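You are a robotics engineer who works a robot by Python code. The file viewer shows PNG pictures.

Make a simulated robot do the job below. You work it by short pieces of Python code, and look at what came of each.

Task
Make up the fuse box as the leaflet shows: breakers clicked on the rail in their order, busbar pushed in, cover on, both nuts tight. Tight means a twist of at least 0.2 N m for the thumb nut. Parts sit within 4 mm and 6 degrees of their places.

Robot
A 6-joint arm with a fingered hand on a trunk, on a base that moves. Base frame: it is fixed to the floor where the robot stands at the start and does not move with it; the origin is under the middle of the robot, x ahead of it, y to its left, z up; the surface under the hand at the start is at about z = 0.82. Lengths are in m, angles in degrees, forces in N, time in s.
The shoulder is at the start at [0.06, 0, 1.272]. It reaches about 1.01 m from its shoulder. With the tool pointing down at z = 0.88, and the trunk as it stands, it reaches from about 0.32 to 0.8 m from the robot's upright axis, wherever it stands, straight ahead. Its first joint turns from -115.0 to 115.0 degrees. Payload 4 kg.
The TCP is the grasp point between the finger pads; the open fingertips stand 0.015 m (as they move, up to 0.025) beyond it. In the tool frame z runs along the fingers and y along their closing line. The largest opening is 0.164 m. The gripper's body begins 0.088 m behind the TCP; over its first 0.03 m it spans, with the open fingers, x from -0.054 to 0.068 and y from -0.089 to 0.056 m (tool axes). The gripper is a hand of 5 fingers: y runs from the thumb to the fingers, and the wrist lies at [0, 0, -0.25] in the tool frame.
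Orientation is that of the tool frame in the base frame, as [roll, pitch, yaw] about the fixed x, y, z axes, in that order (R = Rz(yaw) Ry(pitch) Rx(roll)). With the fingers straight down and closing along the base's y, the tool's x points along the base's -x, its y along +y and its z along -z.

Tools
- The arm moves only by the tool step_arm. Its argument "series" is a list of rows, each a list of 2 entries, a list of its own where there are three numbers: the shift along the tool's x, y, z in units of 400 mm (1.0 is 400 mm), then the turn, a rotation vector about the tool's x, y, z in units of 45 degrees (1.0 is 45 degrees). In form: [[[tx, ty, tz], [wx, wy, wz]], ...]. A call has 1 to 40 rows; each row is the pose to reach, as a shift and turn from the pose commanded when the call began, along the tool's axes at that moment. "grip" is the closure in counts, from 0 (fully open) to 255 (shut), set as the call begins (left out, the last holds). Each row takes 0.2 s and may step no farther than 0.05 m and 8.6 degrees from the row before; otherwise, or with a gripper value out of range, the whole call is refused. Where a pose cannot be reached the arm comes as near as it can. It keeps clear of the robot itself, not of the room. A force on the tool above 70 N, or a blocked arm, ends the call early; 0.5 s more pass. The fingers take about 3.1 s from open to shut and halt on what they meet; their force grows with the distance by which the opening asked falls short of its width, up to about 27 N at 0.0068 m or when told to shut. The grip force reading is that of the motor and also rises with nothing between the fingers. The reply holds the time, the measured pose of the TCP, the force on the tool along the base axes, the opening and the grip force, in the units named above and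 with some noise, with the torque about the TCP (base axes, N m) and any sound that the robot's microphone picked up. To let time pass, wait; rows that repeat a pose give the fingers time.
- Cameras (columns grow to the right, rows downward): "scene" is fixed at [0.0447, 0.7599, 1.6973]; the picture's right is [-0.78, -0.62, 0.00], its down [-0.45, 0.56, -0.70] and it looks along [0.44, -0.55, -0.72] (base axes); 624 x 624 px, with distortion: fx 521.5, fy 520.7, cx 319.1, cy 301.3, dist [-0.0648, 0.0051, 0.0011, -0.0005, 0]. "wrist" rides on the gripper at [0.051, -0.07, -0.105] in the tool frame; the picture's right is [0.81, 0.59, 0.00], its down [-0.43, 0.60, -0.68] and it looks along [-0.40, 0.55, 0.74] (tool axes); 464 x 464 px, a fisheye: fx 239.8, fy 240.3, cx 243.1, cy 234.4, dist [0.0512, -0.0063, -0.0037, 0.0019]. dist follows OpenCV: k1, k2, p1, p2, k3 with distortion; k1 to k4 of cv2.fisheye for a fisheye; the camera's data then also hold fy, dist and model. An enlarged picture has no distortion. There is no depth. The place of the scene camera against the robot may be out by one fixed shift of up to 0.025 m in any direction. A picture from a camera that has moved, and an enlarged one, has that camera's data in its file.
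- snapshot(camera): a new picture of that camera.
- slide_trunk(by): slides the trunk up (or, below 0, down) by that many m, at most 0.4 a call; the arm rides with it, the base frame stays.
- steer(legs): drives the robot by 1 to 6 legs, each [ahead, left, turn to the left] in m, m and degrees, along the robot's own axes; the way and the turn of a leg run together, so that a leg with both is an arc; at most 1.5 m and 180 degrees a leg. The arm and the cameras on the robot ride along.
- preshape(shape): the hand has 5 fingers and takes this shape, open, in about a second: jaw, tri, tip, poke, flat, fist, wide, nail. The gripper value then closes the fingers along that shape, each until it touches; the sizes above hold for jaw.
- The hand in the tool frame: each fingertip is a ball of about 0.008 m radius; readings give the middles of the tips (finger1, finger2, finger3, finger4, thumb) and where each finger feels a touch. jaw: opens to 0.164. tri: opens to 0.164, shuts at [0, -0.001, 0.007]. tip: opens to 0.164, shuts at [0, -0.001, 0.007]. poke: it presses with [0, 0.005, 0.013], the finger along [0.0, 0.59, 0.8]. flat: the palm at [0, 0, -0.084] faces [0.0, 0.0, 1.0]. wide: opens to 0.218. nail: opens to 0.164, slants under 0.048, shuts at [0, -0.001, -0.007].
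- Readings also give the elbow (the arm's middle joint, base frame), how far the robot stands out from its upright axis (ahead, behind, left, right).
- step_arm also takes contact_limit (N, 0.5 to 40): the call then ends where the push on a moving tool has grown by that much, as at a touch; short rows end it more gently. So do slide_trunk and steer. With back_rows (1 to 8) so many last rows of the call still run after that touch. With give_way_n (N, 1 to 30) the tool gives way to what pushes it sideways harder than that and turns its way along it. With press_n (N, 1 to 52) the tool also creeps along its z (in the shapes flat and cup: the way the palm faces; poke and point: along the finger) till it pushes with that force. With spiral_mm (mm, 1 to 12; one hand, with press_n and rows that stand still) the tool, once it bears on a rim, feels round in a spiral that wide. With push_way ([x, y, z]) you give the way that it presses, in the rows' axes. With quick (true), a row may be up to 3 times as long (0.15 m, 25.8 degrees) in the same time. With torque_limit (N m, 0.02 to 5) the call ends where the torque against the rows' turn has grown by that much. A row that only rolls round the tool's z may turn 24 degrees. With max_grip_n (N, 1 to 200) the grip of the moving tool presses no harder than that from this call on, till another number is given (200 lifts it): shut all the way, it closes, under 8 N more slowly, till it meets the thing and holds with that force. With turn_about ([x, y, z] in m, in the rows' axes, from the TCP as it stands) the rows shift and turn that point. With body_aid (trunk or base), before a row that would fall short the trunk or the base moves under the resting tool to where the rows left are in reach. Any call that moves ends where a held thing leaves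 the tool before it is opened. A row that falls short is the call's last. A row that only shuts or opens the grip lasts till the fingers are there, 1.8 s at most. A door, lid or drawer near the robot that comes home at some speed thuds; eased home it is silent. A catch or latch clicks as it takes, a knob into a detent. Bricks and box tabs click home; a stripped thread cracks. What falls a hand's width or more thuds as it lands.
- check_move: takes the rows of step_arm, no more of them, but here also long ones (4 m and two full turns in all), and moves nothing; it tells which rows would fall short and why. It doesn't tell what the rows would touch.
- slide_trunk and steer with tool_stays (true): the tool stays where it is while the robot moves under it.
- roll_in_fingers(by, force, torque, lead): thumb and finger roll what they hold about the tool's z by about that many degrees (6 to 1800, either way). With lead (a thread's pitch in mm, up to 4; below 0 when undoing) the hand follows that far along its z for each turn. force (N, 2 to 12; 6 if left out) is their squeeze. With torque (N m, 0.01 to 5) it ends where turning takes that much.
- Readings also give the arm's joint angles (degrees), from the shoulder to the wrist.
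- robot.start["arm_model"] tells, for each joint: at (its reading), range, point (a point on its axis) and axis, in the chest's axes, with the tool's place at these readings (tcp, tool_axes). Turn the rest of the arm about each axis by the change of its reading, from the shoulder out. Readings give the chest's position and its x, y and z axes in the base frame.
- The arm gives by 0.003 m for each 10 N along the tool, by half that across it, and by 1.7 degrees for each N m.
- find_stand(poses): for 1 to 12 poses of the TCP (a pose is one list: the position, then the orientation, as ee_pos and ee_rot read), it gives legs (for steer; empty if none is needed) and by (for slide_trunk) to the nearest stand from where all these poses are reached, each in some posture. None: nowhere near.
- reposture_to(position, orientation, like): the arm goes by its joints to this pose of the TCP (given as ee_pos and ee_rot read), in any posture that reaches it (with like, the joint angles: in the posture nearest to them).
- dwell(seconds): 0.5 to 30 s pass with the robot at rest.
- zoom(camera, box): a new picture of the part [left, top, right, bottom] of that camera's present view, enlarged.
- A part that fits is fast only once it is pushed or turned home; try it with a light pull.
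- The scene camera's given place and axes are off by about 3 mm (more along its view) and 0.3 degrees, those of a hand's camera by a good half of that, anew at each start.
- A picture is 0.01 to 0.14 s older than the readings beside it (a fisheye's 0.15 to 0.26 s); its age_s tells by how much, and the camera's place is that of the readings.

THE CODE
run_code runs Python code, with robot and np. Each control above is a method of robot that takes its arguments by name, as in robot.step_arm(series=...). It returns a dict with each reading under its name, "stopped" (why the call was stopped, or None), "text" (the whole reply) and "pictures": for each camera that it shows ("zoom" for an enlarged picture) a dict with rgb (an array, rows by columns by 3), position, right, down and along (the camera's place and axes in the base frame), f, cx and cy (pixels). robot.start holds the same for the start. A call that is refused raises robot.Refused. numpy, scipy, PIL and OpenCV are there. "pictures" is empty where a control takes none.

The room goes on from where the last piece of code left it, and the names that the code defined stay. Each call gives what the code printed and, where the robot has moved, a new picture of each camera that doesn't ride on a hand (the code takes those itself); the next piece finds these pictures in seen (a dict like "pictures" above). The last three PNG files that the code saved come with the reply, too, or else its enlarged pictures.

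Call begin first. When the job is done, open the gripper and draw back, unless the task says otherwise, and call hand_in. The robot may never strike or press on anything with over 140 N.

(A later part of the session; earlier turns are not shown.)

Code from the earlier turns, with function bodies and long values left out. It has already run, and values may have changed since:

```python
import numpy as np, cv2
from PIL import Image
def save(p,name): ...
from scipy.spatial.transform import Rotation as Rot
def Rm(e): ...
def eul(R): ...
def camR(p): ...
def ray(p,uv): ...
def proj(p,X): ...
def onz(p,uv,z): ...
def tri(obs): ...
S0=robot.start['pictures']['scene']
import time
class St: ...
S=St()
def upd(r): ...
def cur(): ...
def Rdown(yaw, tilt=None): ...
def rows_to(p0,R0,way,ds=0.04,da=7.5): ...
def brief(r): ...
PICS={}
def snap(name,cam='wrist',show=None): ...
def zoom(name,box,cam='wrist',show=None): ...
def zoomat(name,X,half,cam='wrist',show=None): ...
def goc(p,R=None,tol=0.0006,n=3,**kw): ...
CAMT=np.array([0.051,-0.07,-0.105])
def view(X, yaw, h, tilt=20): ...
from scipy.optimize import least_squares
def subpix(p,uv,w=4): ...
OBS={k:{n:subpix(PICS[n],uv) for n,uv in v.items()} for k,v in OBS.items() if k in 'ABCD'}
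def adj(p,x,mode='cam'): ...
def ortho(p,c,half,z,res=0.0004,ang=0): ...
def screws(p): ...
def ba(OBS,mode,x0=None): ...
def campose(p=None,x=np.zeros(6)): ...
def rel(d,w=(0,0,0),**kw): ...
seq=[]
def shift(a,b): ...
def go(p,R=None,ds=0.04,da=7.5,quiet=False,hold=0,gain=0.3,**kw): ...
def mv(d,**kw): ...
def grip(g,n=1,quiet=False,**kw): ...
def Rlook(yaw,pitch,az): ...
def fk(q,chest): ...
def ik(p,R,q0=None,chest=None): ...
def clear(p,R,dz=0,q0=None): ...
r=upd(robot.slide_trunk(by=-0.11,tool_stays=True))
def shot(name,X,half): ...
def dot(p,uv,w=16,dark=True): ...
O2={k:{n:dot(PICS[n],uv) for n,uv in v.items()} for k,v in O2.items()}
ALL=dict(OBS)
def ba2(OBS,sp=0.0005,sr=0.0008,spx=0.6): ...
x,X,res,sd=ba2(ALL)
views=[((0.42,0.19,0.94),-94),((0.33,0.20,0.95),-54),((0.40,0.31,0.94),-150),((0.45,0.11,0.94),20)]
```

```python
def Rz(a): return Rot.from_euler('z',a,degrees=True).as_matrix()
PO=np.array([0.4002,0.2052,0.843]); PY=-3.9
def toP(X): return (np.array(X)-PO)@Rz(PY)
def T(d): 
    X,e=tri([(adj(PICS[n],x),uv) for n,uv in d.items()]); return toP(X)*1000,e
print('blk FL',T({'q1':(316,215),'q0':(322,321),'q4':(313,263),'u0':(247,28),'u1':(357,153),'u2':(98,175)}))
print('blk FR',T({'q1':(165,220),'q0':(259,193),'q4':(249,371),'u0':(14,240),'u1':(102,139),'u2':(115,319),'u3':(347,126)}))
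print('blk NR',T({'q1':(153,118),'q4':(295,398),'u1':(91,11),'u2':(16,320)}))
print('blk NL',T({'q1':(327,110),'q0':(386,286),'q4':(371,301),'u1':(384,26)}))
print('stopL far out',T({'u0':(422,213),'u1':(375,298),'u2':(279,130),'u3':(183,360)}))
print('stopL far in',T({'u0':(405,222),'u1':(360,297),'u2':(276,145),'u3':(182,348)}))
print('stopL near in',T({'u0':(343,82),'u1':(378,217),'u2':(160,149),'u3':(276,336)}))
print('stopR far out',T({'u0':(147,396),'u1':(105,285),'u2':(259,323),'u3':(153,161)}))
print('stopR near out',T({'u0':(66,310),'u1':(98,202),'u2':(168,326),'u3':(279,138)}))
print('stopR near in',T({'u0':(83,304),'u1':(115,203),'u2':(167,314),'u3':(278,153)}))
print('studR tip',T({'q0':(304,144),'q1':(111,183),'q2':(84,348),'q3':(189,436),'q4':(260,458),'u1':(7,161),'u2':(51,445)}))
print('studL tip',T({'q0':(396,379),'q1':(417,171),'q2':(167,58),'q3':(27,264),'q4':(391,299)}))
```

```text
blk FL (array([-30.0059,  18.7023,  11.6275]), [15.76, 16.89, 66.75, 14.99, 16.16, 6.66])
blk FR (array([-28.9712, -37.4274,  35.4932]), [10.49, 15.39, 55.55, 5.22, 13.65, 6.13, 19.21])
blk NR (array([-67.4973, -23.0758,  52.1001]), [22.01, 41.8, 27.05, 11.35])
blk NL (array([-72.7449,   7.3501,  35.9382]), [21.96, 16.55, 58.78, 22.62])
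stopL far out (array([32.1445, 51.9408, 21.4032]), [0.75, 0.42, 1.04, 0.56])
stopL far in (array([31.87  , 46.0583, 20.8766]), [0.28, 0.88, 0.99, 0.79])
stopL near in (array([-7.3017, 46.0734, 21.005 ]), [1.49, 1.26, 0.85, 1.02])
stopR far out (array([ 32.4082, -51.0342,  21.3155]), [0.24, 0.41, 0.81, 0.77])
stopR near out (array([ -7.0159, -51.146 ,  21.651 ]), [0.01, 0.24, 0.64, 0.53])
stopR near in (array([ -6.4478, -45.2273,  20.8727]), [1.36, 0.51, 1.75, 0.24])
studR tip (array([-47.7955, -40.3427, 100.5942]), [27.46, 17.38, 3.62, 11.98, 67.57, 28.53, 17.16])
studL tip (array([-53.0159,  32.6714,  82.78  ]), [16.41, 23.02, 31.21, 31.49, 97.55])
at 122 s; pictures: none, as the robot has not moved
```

```python
from scipy.ndimage import map_coordinates, gaussian_filter
print('blk FL',T({'q1':(316,215),'q0':(322,321),'q4':(249,371),'u0':(247,28),'u1':(357,153),'u2':(98,175)}))
print('blk FR',T({'q1':(165,220),'q0':(259,193),'q4':(313,263),'u0':(14,240),'u1':(102,139),'u2':(115,319),'u3':(347,126)}))
print('blk NR',T({'q1':(153,118),'q4':(371,301),'u1':(91,11),'u2':(16,320)}))
print('blk NL',T({'q1':(327,110),'q0':(386,286),'q4':(295,398),'u1':(384,26)}))
print('studR tip',T({'q0':(304,144),'q1':(111,183),'q2':(84,348),'q3':(189,436),'q4':(391,299),'u1':(7,161),'u2':(51,445)}))
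print('studL tip',T({'q0':(396,379),'q1':(417,171),'q2':(167,58),'q3':(27,264),'q4':(260,458)}))
def occluded(o,X,boxes,eps=0.0012):
    occ=np.zeros(len(X),bool); d=X-o; L=np.linalg.norm(d,axis=1); d=d/L[:,None]
    for R,c,h in boxes:
        ol=(o-c)@R; dl=d@R; dl=np.where(np.abs(dl)<1e-9,1e-9,dl); hh=np.maximum(h-0.0002,1e-5)
        t1=(-hh-ol)/dl; t2=(hh-ol)/dl; tn=np.minimum(t1,t2).max(1); tf=np.maximum(t1,t2).min(1)
        occ|=(tn<tf)&(tn<L-eps)&(tf>0)
    return occ
def samp(segs,ns):
    P=[];D=[]
    for (a,b),n in zip(segs,ns):
        t=np.linspace(0.1,0.9,n)[:,None]; P.append(a+(b-a)*t); D.append(np.repeat([(b-a)/np.linalg.norm(b-a)],n,0))
    return np.vstack(P),np.vstack(D)
def handmask(p):
    if 'hm' not in p:
        im=np.asarray(p['rgb']).astype(float); m=(im[...,1]>im[...,0]*1.5+5)&(im[...,2]>im[...,0]*1.2)&(im[...,2]<im[...,1]*1.15)
        p['hm']=cv2.dilate(m.astype(np.uint8),np.ones((9,9),np.uint8))>0
    return p['hm']
def search(p,P,D,boxes,w,thr=4):
    if 'sm' not in p: p['sm']=gaussian_filter(np.asarray(p['rgb']).astype(float),(0.8,0.8,0))
    im=p['sm']; H=im.shape[0]
    uv=proj(p,P); t=proj(p,P+D*0.001)-uv; tl=np.linalg.norm(t,axis=1); t=t/np.maximum(tl,1e-9)[:,None]; n=np.c_[-t[:,1],t[:,0]]
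    front=((P-p['position'])@np.array(p['along']))>0.01
    ok=front&(uv.min(1)>w+2)&(uv.max(1)<H-w-3)&~occluded(np.array(p['position']),P,boxes)
    ui=np.clip(uv,0,H-1).astype(int); ok&=~handmask(p)[ui[:,1],ui[:,0]]
    s=np.arange(-w-1,w+1.01,0.5); prof=0
    for k in (-1.5,0,1.5):
        Q=uv[:,None,:]+s[None,:,None]*n[:,None,:]+k*t[:,None,:]
        prof=prof+np.stack([map_coordinates(im[...,c],[Q[...,1],Q[...,0]],order=1,mode='nearest') for c in range(3)],-1)/3
    g=np.linalg.norm(prof[:,2:]-prof[:,:-2],axis=2)/np.sqrt(3); s2=s[1:-1]
    gw=g*np.exp(-0.5*(s2/(w*0.8))**2); i=np.clip(gw.argmax(1),1,len(s2)-2); r=np.arange(len(P))
    a,b,c=g[r,i-1],g[r,i],g[r,i+1]; ok&=(b>thr)&(b>=a)&(b>=c)
    off=s2[i]+0.5*np.clip(0.5*(a-c)/np.minimum(a-2*b+c,-1e-6),-1,1)
    return ok,uv+off[:,None]*n,n
def overlay(p,segs,boxes=(),sc=2,col=(255,0,255)):
    im=cv2.resize(np.asarray(p['rgb']).astype(np.uint8),None,fx=sc,fy=sc,interpolation=cv2.INTER_CUBIC)
    for a,b in segs:
        n=max(3,int(np.linalg.norm(b-a)/0.0012)); P=np.linspace(a,b,n); v=~occluded(np.array(p['position']),P,boxes)&(((P-p['position'])@np.array(p['along']))>0.01)
        for u in (proj(p,P)[v]+0.5)*sc-0.5:
            if 0<=u[0]<im.shape[1] and 0<=u[1]<im.shape[0]: cv2.circle(im,(int(round(u[0])),int(round(u[1]))),1,col,-1)
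    return im
def rect(u0,u1,v0,v1,z): 
    c=np.array([[u0,v0,z],[u1,v0,z],[u1,v1,z],[u0,v1,z]]); return [(c[i],c[(i+1)%4]) for i in range(4)]
def box(u0,u1,v0,v1,z0,z1): return (np.eye(3),np.array([u0+u1,v0+v1,z0+z1])/2,np.abs(np.array([u1-u0,v1-v0,z1-z0]))/2)
def place(m,R,t):
    segs,boxes=m; return [(R@a+t,R@b+t) for a,b in segs],[(R@Rb,R@c+t,h) for Rb,c,h in boxes]
def basecam(p):
    a=adj(p,np.zeros(6),'cam')
    if 'ee' in p: a['position']=(a['position']+adj(p,np.zeros(6),'ee')['position'])/2
    return a
def efit(model,v0,sv,names,x0,freex=False,ws=(8,5,3,2),sp=0.0006,sr=0.001,step=0.004,groups=None,verbose=True):
    # model(v,name)->(segs,boxes); per-group pose corrections; returns v, x, corrected cameras
    groups=groups or {n:n for n in names}; G=sorted(set(groups.values())); nv=len(v0); v0=np.array(v0,float); sv=np.array(sv,float)
    base={n:basecam(PICS[n]) for n in names}
    z=np.r_[v0,x0,np.zeros(6*len(G))]
    def cams(z): return {n:adj(base[n],z[nv:nv+6]+z[nv+6+6*G.index(groups[n]):][:6]) for n in names}
    ns=[max(3,int(np.linalg.norm(b-a)/step)) for a,b in model(v0)[0]]
    for w in ws:
        Q=cams(z); segs,boxes=model(z[:nv]); P,D=samp(segs,ns); M={n:search(Q[n],P,D,boxes,w) for n in names}
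        def f(z):
            Q=cams(z); P,_=samp(model(z[:nv])[0],ns); out=[]
            for n in names:
                ok,tg,nn=M[n]; e=((proj(Q[n],P[ok])-tg[ok])*nn[ok]).sum(1) if ok.any() else np.zeros(0)
                out.append(np.sign(e)*np.sqrt(np.log1p((e/(0.25*w))**2))*0.25*w/1.0)
            Dd=z[nv+6:].reshape(-1,6)
            xp=(z[nv:nv+6]/np.r_[[0.0015]*3,[0.003]*3]) if freex else (z[nv:nv+6]-x0)/1e-6
            return np.r_[np.concatenate(out),(z[:nv]-v0)/sv,xp,(Dd[:,:3]/sp).ravel(),(Dd[:,3:]/sr).ravel()]
        s=least_squares(f,z,x_scale=np.r_[np.minimum(sv,np.maximum(sv*0.1,0.001)),np.full(len(z)-nv,0.001)],max_nfev=15); z=s.x
    N=sum(M[n][0].sum() for n in names); sd=np.sqrt(np.diag(np.linalg.pinv(s.jac.T@s.jac,1e-16)))
    if verbose: print('pts',N,'rms',np.sqrt(np.mean(s.fun[:N]**2)).round(2))
    return z[:nv],z[nv:nv+6],cams(z),sd[:nv+6]
```

```text
blk FL (array([-29.7015,  33.3928,  17.987 ]), [0.97, 1.06, 2.08, 1.15, 0.35, 1.03])
blk FR (array([-28.9251, -49.6549,  17.3586]), [0.37, 0.76, 3.82, 1.78, 0.46, 1.92, 1.48])
blk NR (array([-71.9911, -49.1658,  18.3196]), [0.51, 1.13, 0.67, 1.83])
blk NL (array([-71.9892,  34.4092,  17.7378]), [1.16, 0.98, 2.22, 1.05])
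studR tip (array([-54.0777, -63.5237,  68.7546]), [0.25, 0.88, 0.91, 0.83, 0.97, 0.2, 0.72])
studL tip (array([-54.2724,  63.5643,  68.8675]), [0.93, 1.11, 1.83, 0.89, 2.06])
at 122 s; pictures: none, as the robot has not moved
```

```python
def plate_local(g):
    su,sv,ru,rz,rw,si,so,sh,sz,k0,k1,k2,k3,kz=g
    segs=rect(-su,su,-sv,sv,0)+rect(ru-sh,ru+sh,si,so,sz)+rect(ru-sh,ru+sh,-so,-si,sz)+rect(k0,k1,k2,k3,kz)
    segs+=[(np.array([ru+s*rw,-si,rz]),np.array([ru+s*rw,si,rz])) for s in(-1,1)]
    boxes=[box(ru-sh,ru+sh,si,so,rz,sz),box(ru-sh,ru+sh,-so,-si,rz,sz),box(k0,k1,k2,k3,0,kz),box(ru-rw,ru+rw,-so,so,rz-0.001,rz),
       box(-0.061,-0.047,0.057,0.071,0,0.07),box(-0.061,-0.047,-0.071,-0.057,0,0.07),box(0.064,0.077,-0.074,0.074,0,0.012)]
    return segs,boxes
g0=np.array([81.5,86.5,12.5,8,17.5,45.8,51.5,20,21,-72,-29.3,-49.4,34,18])/1000
def mplate(v): return place(plate_local(v[4:]),Rz(np.degrees(v[3])),v[:3])
names=['p1','p2','q0','q1','q2','q3','q4','u0','u1','u2','u3','uw0','uw1','uw2','uw3']
grp={n:n.replace('uw','u') for n in names}
t0=time.time()
v,x1,Q,sd=efit(mplate,np.r_[PO,np.radians(PY),g0],np.r_[[0.01]*3,0.02,[0.003]*14],names,x,freex=True,groups=grp,ws=(7,4,3),step=0.006)
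print(time.time()-t0); print(v[:3],np.degrees(v[3]),v[4:]*1000,x1,sd*1000)
segs,boxes=mplate(v)
Image.fromarray(overlay(Q['u0'],segs,boxes)).save('a.png');Image.fromarray(overlay(Q['u2'],segs,boxes)).save('b.png');Image.fromarray(overlay(Q['q1'],segs,boxes)).save('c.png')
```

```text
pts 2335 rms 0.29
12.586956024169922
[0.3998 0.2053 0.8419] -3.809203776889071 [ 81.9095  86.9261  12.0452   7.2595  17.3966  45.6785  51.9355  19.8699  21.8376 -73.9378 -30.6646 -49.8158  33.8094  19.3128] [-0.      0.0013  0.0011 -0.0006  0.0011  0.0009] [0.2242 0.2166 1.6731 2.3823 0.2556 0.2713 0.0589 0.165  0.0626 0.1529 0.1708 0.0819 0.119  0.2379 0.1146 0.1751 0.1335 0.1395 0.3835 1.0578 1.1351
 0.8796 1.7164 1.7937]
at 122 s; pictures: a.png, b.png, c.png
```

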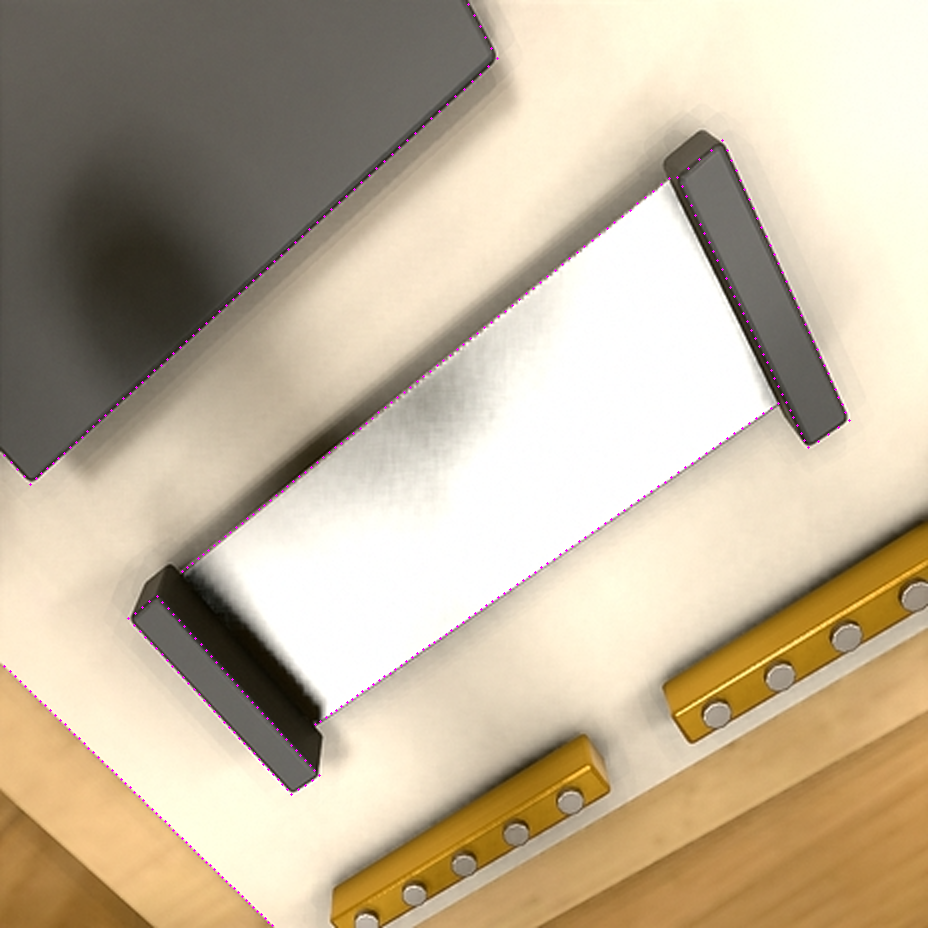

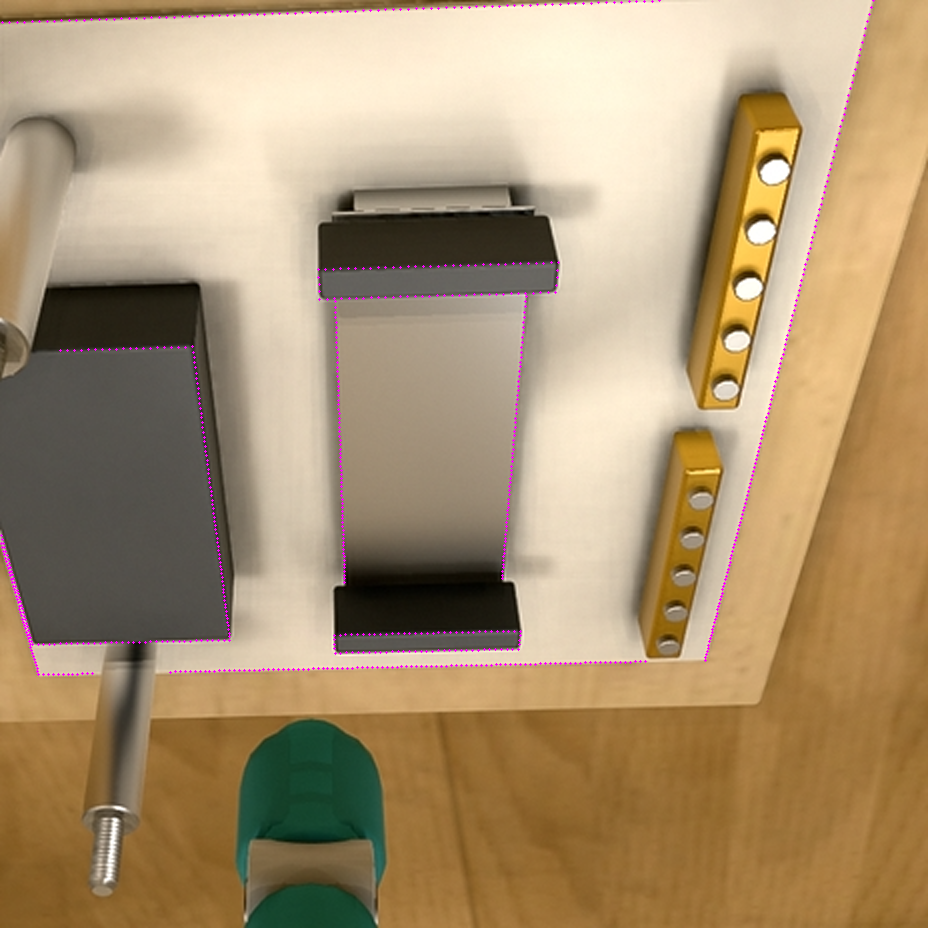

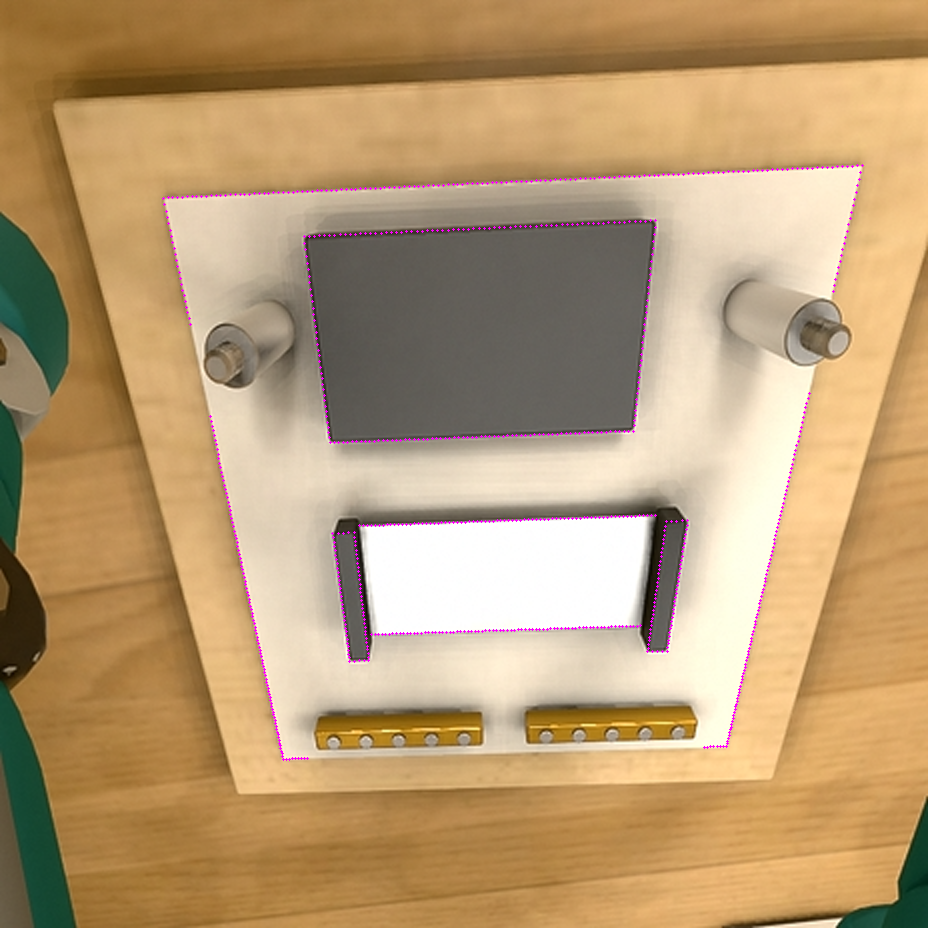

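```python
XM=x1.copy(); PV=v.copy(); PO=v[:3].copy(); PY=np.degrees(v[3]); PG=v[4:].copy(); QP=Q
def brk_local(w,L=0.080,hs=0.044,n=0.045,H=0.066,bottom=True):
    a,b,c=L/2,n/2,w/2
    prof=[(-a,0),(-a,hs),(-b,hs),(-b,H),(b,H),(b,hs),(a,hs),(a,0)]
    segs=[]
    for s in(-1,1):
        for i in range(7):
            segs.append((np.array([prof[i][0],s*c,prof[i][1]]),np.array([prof[i+1][0],s*c,prof[i+1][1]])))
        if bottom:
            for e in(-1,1): segs.append((np.array([e*a,s*c,0]),np.array([e*0.019,s*c,0])))
    for i,(u,z) in enumerate(prof):
        if i in(2,5) or (not bottom and i in (0,7)): continue
        segs.append((np.array([u,-c,z]),np.array([u,c,z])))
    boxes=[box(-a,a,-c,c,0,hs),box(-b,b,-c,c,hs-0.002,H),box(-0.017,-0.005,-c+0.002,c-0.002,H,H+0.010)]
    return segs,boxes
def join(*ms): return sum([m[0] for m in ms],[]),sum([m[1] for m in ms],[])
def mbr(v):
    return join(place(brk_local(v[7],*v[9:13]),Rz(np.degrees(v[2])),[v[0],v[1],v[6]]),place(brk_local(v[8],*v[9:13]),Rz(np.degrees(v[5])),[v[3],v[4],v[6]]))
v0=[0.5413,-0.268,np.radians(-75),0.479,-0.2765,np.radians(74),0.827,0.036,0.018,0.080,0.044,0.045,0.066]
v,_,Q,sd=efit(mbr,v0,[.005,.005,.05,.005,.005,.05,.003]+[.002]*6,['t0','t1','t2','t3','t4'],XM,ws=(10,7,4,3))
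print(v,np.degrees(v[[2,5]]),sd*1000)
segs,boxes=mbr(v)
for n,f in zip(['t1','t2','t3'],'abc'): Image.fromarray(overlay(Q[n],segs,boxes)).save(f+'.png')
```

```text
pts 959 rms 0.38
[ 0.5417 -0.2685 -1.3019  0.4776 -0.2768  1.2436  0.8276  0.0354  0.0175  0.0816  0.043   0.0444  0.0649] [-74.5928  71.2516] [0.343  0.5103 0.9313 0.293  0.5333 0.9749 0.9864 0.1303 0.0798 0.2883 0.2277 0.1849 0.2881 0.001  0.001  0.001  0.001  0.001  0.001 ]
at 122 s; pictures: a.png, b.png, c.png
```

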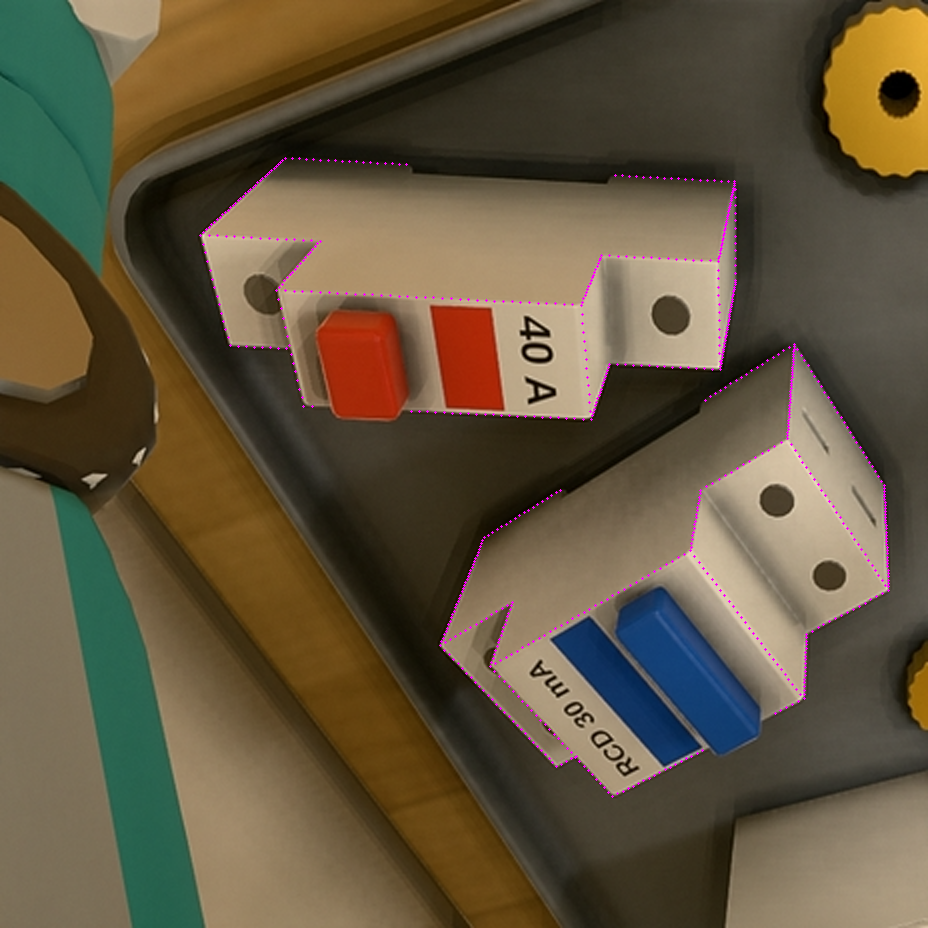

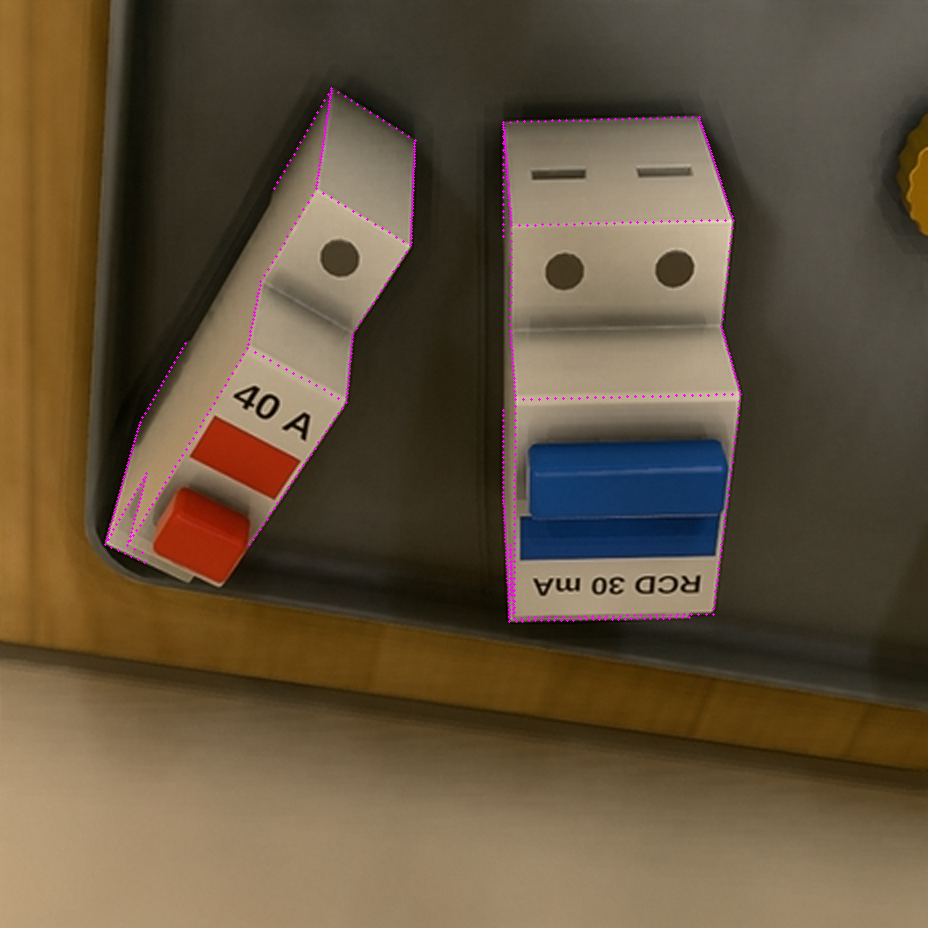

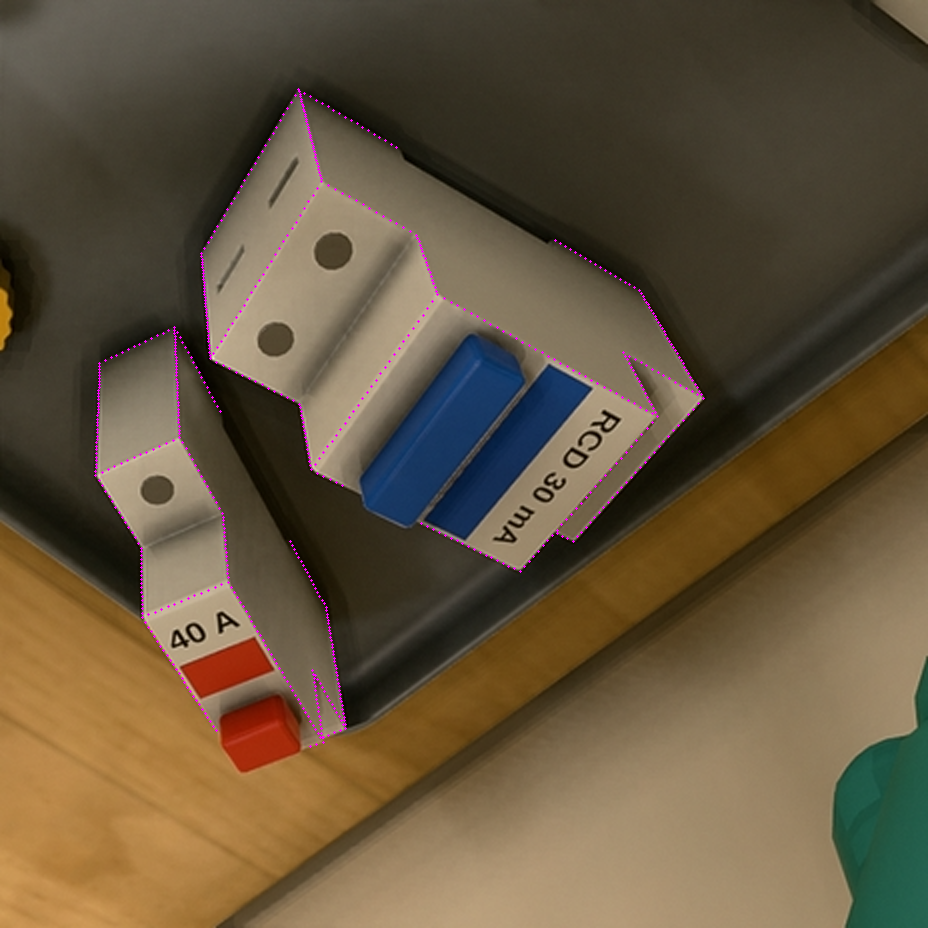

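```python
BR={'blue':np.array([v[0],v[1],np.degrees(v[2])]),'red':np.array([v[3],v[4],np.degrees(v[5])])}; ZT=v[6]; BD=np.array([0.082,0.0432,0.0446,0.0652])
def W(d):
    X,e=tri([(adj(basecam(PICS[n]),XM),uv) for n,uv in d.items()]); return X,e
def Wz(n,uv,z): return onz(adj(basecam(PICS[n]),XM),uv,z)
print('cover top corner',W({'t0':(202,412),'t1':(366,408),'tf4':(276,249),'tf3':(374,141)}))
print('hole',W({'t0':(245,426),'tf4':(299,240),'tf3':(376,111)}))
print('bottom',Wz('t0',(208,362),ZT),Wz('t0',(424,306),ZT))
for uv in [(333,95),(366,326),(55,200),(131,347),(152,205),(246,183),(277,298),(196,314)]: print(uv,Wz('t0b',uv,0.887))
print('yellow',[Wz('t0b',uv,ZT+BD[3]) for uv in [(395,259),(431,254),(430,308),(395,313)]])
print('green',[Wz('t0',uv,ZT+BD[3]) for uv in [(358,143),(389,165),(461,61),(428,33)]])
print('nuts',Wz('t0',(247,107),ZT+0.01),Wz('t0',(283,317),ZT+0.01))
print('bus',Wz('t0',(308,260),ZT+0.012),Wz('t0',(402,296),ZT+0.012))
```

```text
cover top corner (array([ 0.6257, -0.2877,  0.8675]), [11.21, 25.46, 6.74, 8.76])
hole (array([ 0.6474, -0.2603,  0.8826]), [0.69, 0.79, 0.55])
bottom [ 0.6268 -0.286   0.8276] [ 0.6229 -0.1258  0.8276]
(333, 95) [ 0.618  -0.1278  0.887 ]
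(366, 326) [ 0.7856 -0.1216  0.887 ]
(55, 200) [ 0.6437 -0.2587  0.887 ]
(131, 347) [ 0.7687 -0.2544  0.887 ]
(152, 205) [ 0.6595 -0.2154  0.887 ]
(246, 183) [ 0.6576 -0.1702  0.887 ]
(277, 298) [ 0.7465 -0.1669  0.887 ]
(196, 314) [ 0.7483 -0.2118  0.887 ]
yellow [array([ 0.724 , -0.1064,  0.8928]), array([ 0.7251, -0.0891,  0.8928]), array([ 0.7701, -0.089 ,  0.8928]), array([ 0.7694, -0.1071,  0.8928])]
green [array([ 0.4906, -0.1549,  0.8928]), array([ 0.5032, -0.1432,  0.8928]), array([ 0.4725, -0.1105,  0.8928]), array([ 0.4599, -0.1222,  0.8928])]
nuts [ 0.4744 -0.2032  0.8376] [ 0.5987 -0.2195  0.8376]
bus [ 0.5627 -0.1932  0.8396] [ 0.6036 -0.1405  0.8396]
at 122 s; pictures: none, as the robot has not moved
```

```python
def grasp_pose(b,off,depth=0.010,z0=None):
    z0=ZT if z0 is None else z0
    u=np.array([np.cos(np.radians(b[2])),np.sin(np.radians(b[2])),0])
    return np.array([b[0],b[1],z0+BD[3]-depth+0.007])+u*off, Rdown(b[2]-90)
def goyaw(p,yaw0,yaw1,**kw):
    # turn through the given yaws (no short cut)
    n=int(np.ceil(abs(yaw1-yaw0)/120+1e-6)); p0=S.cp.copy()
    for i in range(1,n+1):
        r=go(p0+(np.array(p)-p0)*i/n,Rdown(yaw0+(yaw1-yaw0)*i/n),quiet=i<n,**kw)
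        if r['stopped']: break
    return r
def yawnow():
    y=np.degrees(np.arctan2(-S.cR[0,1],S.cR[1,1])); q=S.last['joint angles']; est=-q[0]-q[6]-90
    return y+360*np.round((est-y)/360)
print(yawnow())
pg,Rg=grasp_pose(BR['blue'],0.012)
goyaw([0.48,-0.1,1.0],yawnow(),BR['blue'][2]-90,grip=118)
print(clear(pg+[0,0,0.09],Rg))
go(pg+[0,0,0.09],Rg); go(pg+[0,0,0.045],Rg); upd(robot.dwell(seconds=0.5))
def fitbrk(name,b,w,z0=None,show='a.png',ws=(8,5,3)):
    z0=ZT if z0 is None else z0
    m=lambda v: place(brk_local(w,*BD),Rz(np.degrees(v[2])),[v[0],v[1],v[3]])
    v,_,Q,sd=efit(m,[b[0],b[1],np.radians(b[2]),z0],[.005,.005,.05,.001],[name],XM,ws=ws,sp=1e-5,sr=1e-5,step=0.002)
    if show: Image.fromarray(overlay(Q[name],*m(v))).save(show)
    return np.array([v[0],v[1],np.degrees(v[2])]),v[3]
shot('g',[*BR['blue'][:2],0.87],80)
print(fitbrk('g',BR['blue'],0.0356),BR['blue'])
print(S.last['fingertips'])
```

```text
19.94006816589884
t 127.7 pos [0.4817, -0.1011, 1.0007] rot [-179.6, -0.1, 15.4] F [0.2, -0.6, -0.1] T [0.01, -0.03, -0.01] w 0.0882 ff 0.0 stop None
{'q': array([30., 31.,  0., 97., -0., 52., 45.]), 'err': np.float64(0.0), 'shelf': 0.05, 'elbow': array([ 0.247, -0.109,  1.446])}
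t 129.7 pos [0.5458, -0.2791, 0.9793] rot [180.0, -0.2, 15.7] F [0.4, -0.4, 0.8] T [-0.01, -0.01, -0.01] w 0.0883 ff 0.0 stop None
t 130.6 pos [0.5476, -0.2814, 0.9354] rot [-179.9, -0.2, 15.7] F [0.2, 0.7, -0.5] T [0.0, -0.03, 0.01] w 0.0883 ff 0.1 stop None
pts 192 rms 0.33
(array([  0.5426,  -0.2689, -74.6388]), np.float64(0.8261637698943665)) [  0.5417  -0.2685 -74.5928]
[[0.112, -0.0363, -0.009], [0.0302, 0.0421, 0.0052], [-0.0317, 0.0426, 0.0061], [-0.1116, -0.0375, -0.0096], [0.0001, -0.0519, 0.0074]]
at 131 s; pictures: scene, a.png
```

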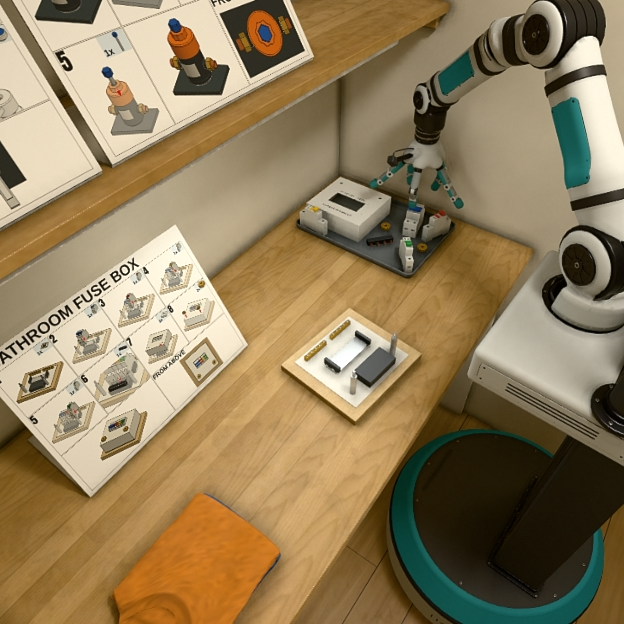

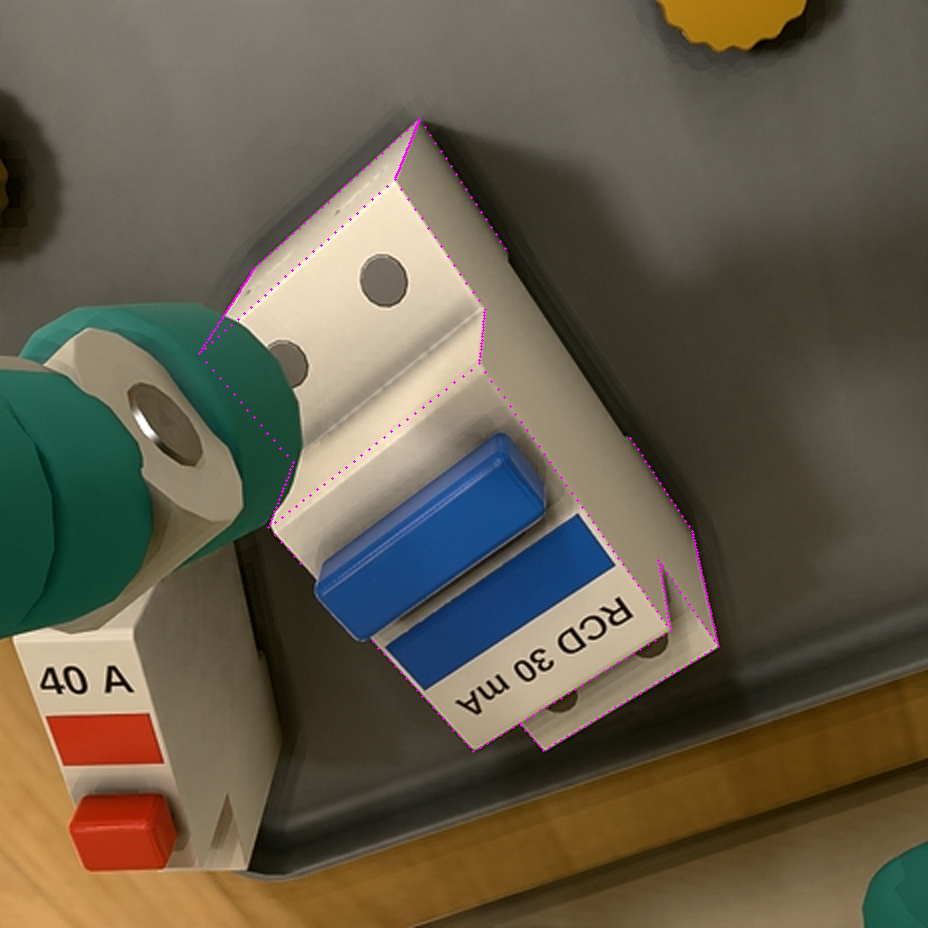

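```python
seen_=set(); offs=[]; rots=[]
for n,p in list(PICS.items())+[(i,p) for i,(d,p) in enumerate(seq)]:
    if np.linalg.norm(p['position']-S0['position'])<0.01: continue
    key=tuple(np.round(p['ee'][0],3))
    if key in seen_: continue
    seen_.add(key); pe,Re=p['ee']; offs.append(Re.T@(p['position']-pe)); rots.append(Re.T@camR(p))
offs=np.array(offs); print(len(offs),offs.mean(0),offs.std(0)); RCm=Rot.from_matrix(rots).mean().as_matrix(); print(eul(RCm))
CT=(offs.mean(0)+CAMT)/2+RCm@XM[:3]; RCT=RCm@Rot.from_rotvec(XM[3:]).as_matrix(); print(CT)
def toolcam(p):
    q={k:v for k,v in p.items() if k not in('ee',)}; q['position']=CT.copy(); q['right'],q['down'],q['along']=RCT.T; return q
def fit6(p,m,R0,t0,st=0.004,sr=0.05,ws=(10,6,4,2.5),step=0.002,extra=(),verbose=True,pivot=np.zeros(3)):
    # rigid fit of local model m in the frame of camera dict p
    z=np.zeros(6); ns=[max(3,int(np.linalg.norm(b-a)/step)) for a,b in m[0]]; Pl,Dl=samp(m[0],ns)
    def pose(z):
        R=Rot.from_rotvec(z[3:]).as_matrix()@R0; return R,t0+z[:3]+R0@pivot-R@pivot
    for w in ws:
        R,t=pose(z); ok,tg,nn=search(p,Pl@R.T+t,Dl@R.T,place(m,R,t)[1]+list(extra),w)
        def f(z):
            R,t=pose(z); e=((proj(p,Pl[ok]@R.T+t)-tg[ok])*nn[ok]).sum(1)
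            return np.r_[np.sign(e)*np.sqrt(np.log1p((e/(0.25*w))**2))*0.25*w,z[:3]/st,z[3:]/sr]
        s=least_squares(f,z,x_scale=0.001,max_nfev=25); z=s.x
    sd=np.sqrt(np.diag(np.linalg.pinv(s.jac.T@s.jac)))
    if verbose: print('fit pts',ok.sum(),'rms',np.sqrt(np.mean(s.fun[:-6]**2)).round(2),'sd mm',(sd[:3]*1000).round(2),'deg',np.degrees(sd[3:]).round(2))
    return pose(z)
def w2t(Rw,tw,pose=None):
    pe,Re=pose or (S.cp,S.cR); return Re.T@Rw,Re.T@(np.array(tw)-pe)
def brkw(b,z0=None): return Rz(b[2]),np.array([b[0],b[1],ZT if z0 is None else z0])
RB=np.array([[0,1,0],[1,0,0],[0,0,-1.]])  # breaker axes in tool axes, thumb in front
def brk_tool(w,R0,t0,half=95,show='a.png',**kw):
    c=proj(toolcam(PICS['w1']),t0+R0@np.array([0,0,0.035]))[0]; c=np.clip(c,half,464-half)
    p=toolcam(zoom('g',[c[0]-half,c[1]-half,c[0]+half,c[1]+half])); m=brk_local(w,*BD)
    R,t=fit6(p,m,R0,t0,pivot=np.array([0,0,0.05]),**kw)
    if show: Image.fromarray(overlay(p,*place(m,R,t))).save(show)
    print('in tool: bottom',t*1000,'nose',(t+R@[0,0,0.055])*1000,'rotvec',np.degrees(Rot.from_matrix(R@RB.T).as_rotvec()))
    return R,t
R,t=brk_tool(0.0356,*w2t(*brkw(BR['blue'])))
nose=t+R@[0,0,BD[3]-0.010]; d=nose-np.array([0,-0.012,0.007]); print(d)
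r=mv(S.cR@np.array([d[0],d[1],0]))
r=mv([0,0,-d[2]],contact_limit=4)
R,t=brk_tool(0.0356,*w2t(*brkw(BR['blue'])),half=110,show='b.png')
```

```text
30 [ 0.0501 -0.0696 -0.1047] [0.0012 0.0012 0.0009]
[-42.6218  -0.009   35.979 ]
[ 0.0495 -0.0684 -0.1049]
fit pts 186 rms 0.26 sd mm [0.07 0.08 0.22] deg [0.13 0.11 0.08]
in tool: bottom [ -1.9456 -12.3374 109.4932] nose [ -1.7796 -12.4212  54.4935] rotvec [-0.0877 -0.1727  0.2758]
[-0.0018 -0.0004  0.0473]
t 131.5 pos [0.5441, -0.2796, 0.9375] rot [180.0, -0.2, 15.7] F [-0.3, 0.2, -0.2] T [0.01, 0.01, -0.03] w 0.0883 ff 0.0 stop None
t 133.8 pos [0.5427, -0.2804, 0.8885] rot [-179.9, -0.1, 15.7] F [-0.2, -0.4, -0.3] T [0.01, 0.02, -0.02] w 0.0883 ff 0.1 stop None
fit pts 173 rms 0.44 sd mm [0.07 0.08 0.18] deg [0.09 0.11 0.09]
in tool: bottom [  1.8893 -12.9895  62.3326] nose [  1.8191 -12.021    7.3412] rotvec [1.0092 0.0711 0.2239]
at 134 s; pictures: scene, a.png, b.png
```

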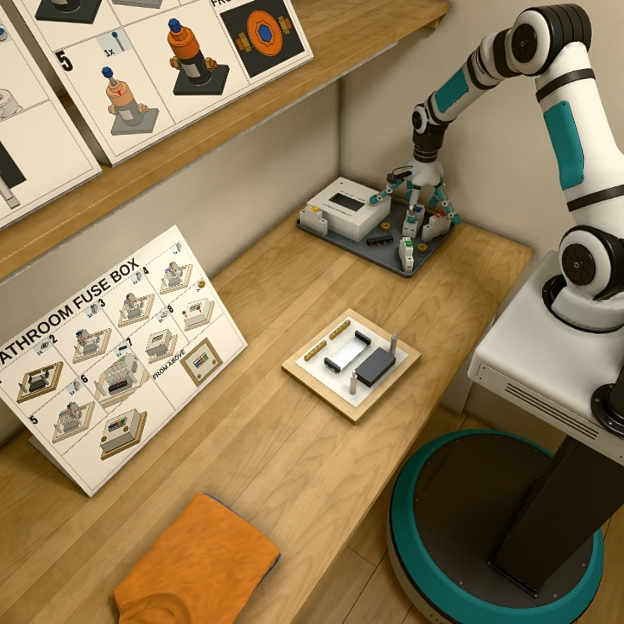

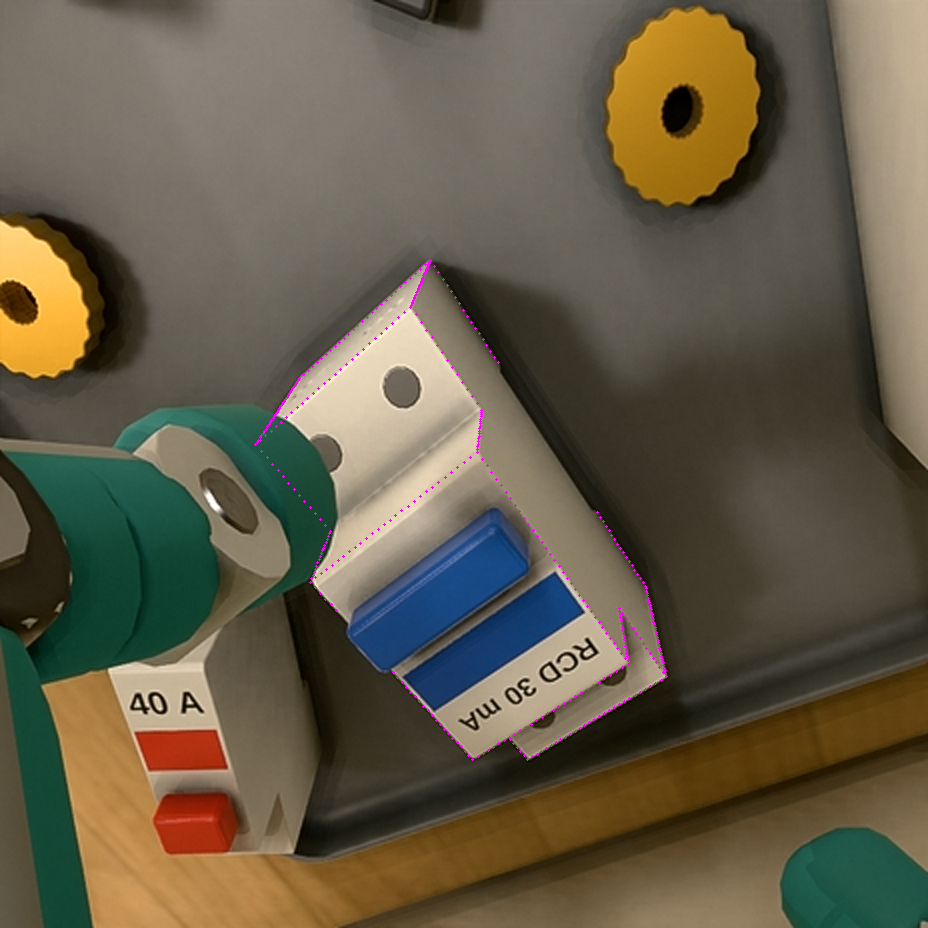

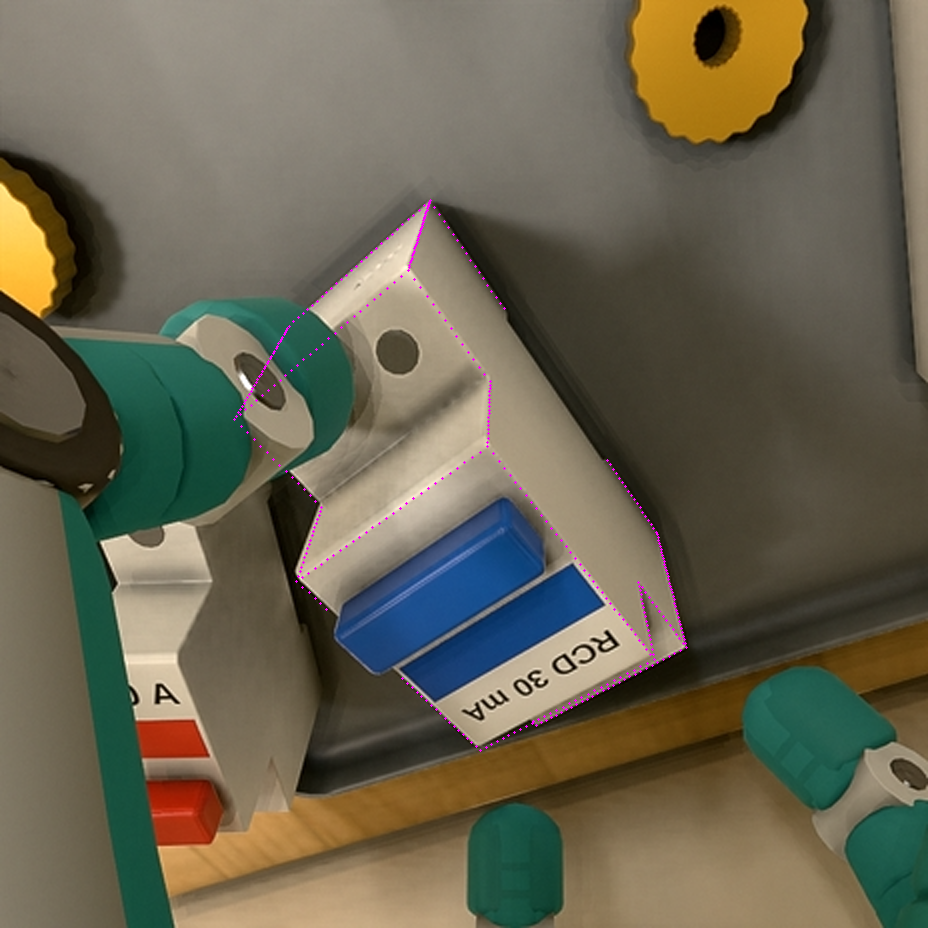

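```python
_search=search
def search(p,P,D,boxes,w,thr=4):
    ok,tg,n=_search(p,P,D,boxes,w,thr)
    vis=~occluded(np.array(p['position']),P,boxes); uv=proj(p,P)
    i=np.nonzero(ok)[0]; j=np.nonzero(vis)[0]
    if len(i) and len(j):
        d=uv[j][None]-uv[i][:,None]; dn=np.abs((d*n[i][:,None]).sum(2)); dt=np.sqrt(np.maximum((d**2).sum(2)-dn**2,0))
        par=np.abs(n[i]@n[j].T)>0.85
        dd=P[j][None]-P[i][:,None]; off=np.linalg.norm(dd-(dd*D[i][:,None]).sum(2)[...,None]*D[i][:,None],axis=2)>0.0008
        bad=(par&off&(dn<w+1.5)&(dt<6)).any(1); ok[i[bad]]=False
    return ok,tg,n
r=mv(S.cR@np.array([0.0014,0,0]))
R,t=brk_tool(0.0356,RB,np.array([0.0005,-0.012,0.062]),half=110,show=None,ws=(7,4,2.5))
for g in [140,155,170,185,200]:
    r=grip(g,2,True,max_grip_n=20); print(g,r['gripper_width'],r['finger_force'],np.array(r['fingertips'])[[1,2,4]].ravel(),r['ft_force'],[ (k,r[k]) for k in r if 'touch' in k or 'feel' in k])
R,t=brk_tool(0.0356,R,t,half=110,show='b.png')
print(r['text'])
```

```text
t 134.3 pos [0.5459, -0.2804, 0.889] rot [180.0, -0.2, 15.7] F [0.3, 0.3, 0.0] T [-0.01, 0.03, 0.0] w 0.0883 ff 0.1 stop None
fit pts 129 rms 0.38 sd mm [0.1  0.09 0.26] deg [0.1  0.12 0.1 ]
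in tool: bottom [  0.478  -13.0878  61.72  ] nose [  0.4582 -12.0324   6.7302] rotvec [1.0996 0.0184 0.2299]
140 0.0727 0.2 [ 0.0267  0.0373  0.0074 -0.0263  0.0357  0.0067 -0.0003 -0.0454  0.0074] [-0.5, 0.2, 0.2] []
155 0.0635 0.0 [ 0.0229  0.032   0.007  -0.0228  0.0321  0.0075  0.0006 -0.0413  0.0071] [0.2, -0.3, 0.5] []
170 0.0548 0.1 [ 0.0213  0.0283  0.007  -0.021   0.0295  0.0061 -0.0008 -0.0352  0.0062] [-1.0, -0.3, -1.0] []
185 0.0489 17.0 [ 0.0169  0.0251  0.0054 -0.0173  0.0248  0.0061 -0.0002 -0.0309  0.0062] [0.5, 0.4, -0.3] [('touch', [None, [0.0176, 0.0196, 0.0051], [-0.0175, 0.0191, 0.0063], None, [0.0002, -0.0255, 0.0054]])]
200 0.048 19.4 [ 0.017   0.0245  0.0057 -0.0172  0.0238  0.0066 -0.0002 -0.0309  0.0062] [0.4, 0.8, -0.5] [('touch', [None, [0.0173, 0.0188, 0.0061], [-0.017, 0.019, 0.0064], None, [-0.0001, -0.0255, 0.0061]])]
fit pts 86 rms 0.41 sd mm [0.11 0.11 0.21] deg [0.19 0.14 0.16]
in tool: bottom [-1.266  -5.9703 64.5848] nose [-1.5001 -9.7718  9.7168] rotvec [-3.9644  0.2261 -0.5191]
clock: 140.5
ee_pos: [0.5451, -0.2817, 0.8886]
ee_rot: [180.0, -0.2, 15.7]
ft_force: [0.4, 0.8, -0.5]
mean force: [0.03, 0.43, 0.34]
ft_torque: [-0.01, -0.01, 0.02]
gripper_width: 0.048
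finger_force: 19.4
shape: tri
fingertips: [[0.0974, -0.0318, 0.0015], [0.017, 0.0245, 0.0057], [-0.0172, 0.0238, 0.0066], [-0.0894, -0.0292, 0.0041], [-0.0002, -0.0309, 0.0062]]
touch: [-, [0.0173, 0.0188, 0.0061], [-0.017, 0.019, 0.0064], -, [-0.0001, -0.0255, 0.0061]]
joint angles: [30.1, 39.7, 0.0, 97.6, 0.2, 42.4, 44.0]
elbow: [0.2846, -0.1299, 1.4094]
joints allow a turn about the tool's z of: [120.0, -210.0]
trunk travel left (down, up): [-0.69, 0.3]
robot x, y, heading: [0.0002, -0.0021, 0.1]
stands out: [0.645, 0.308, 0.308, 0.351]
chest position: [0.0029, -0.0006, 1.1648]
chest axes: [[1.0, 0.0, -0.0017], [0.0, 1.0, 0.0003], [0.0017, -0.0003, 1.0]]
at 141 s; pictures: scene, b.png
```

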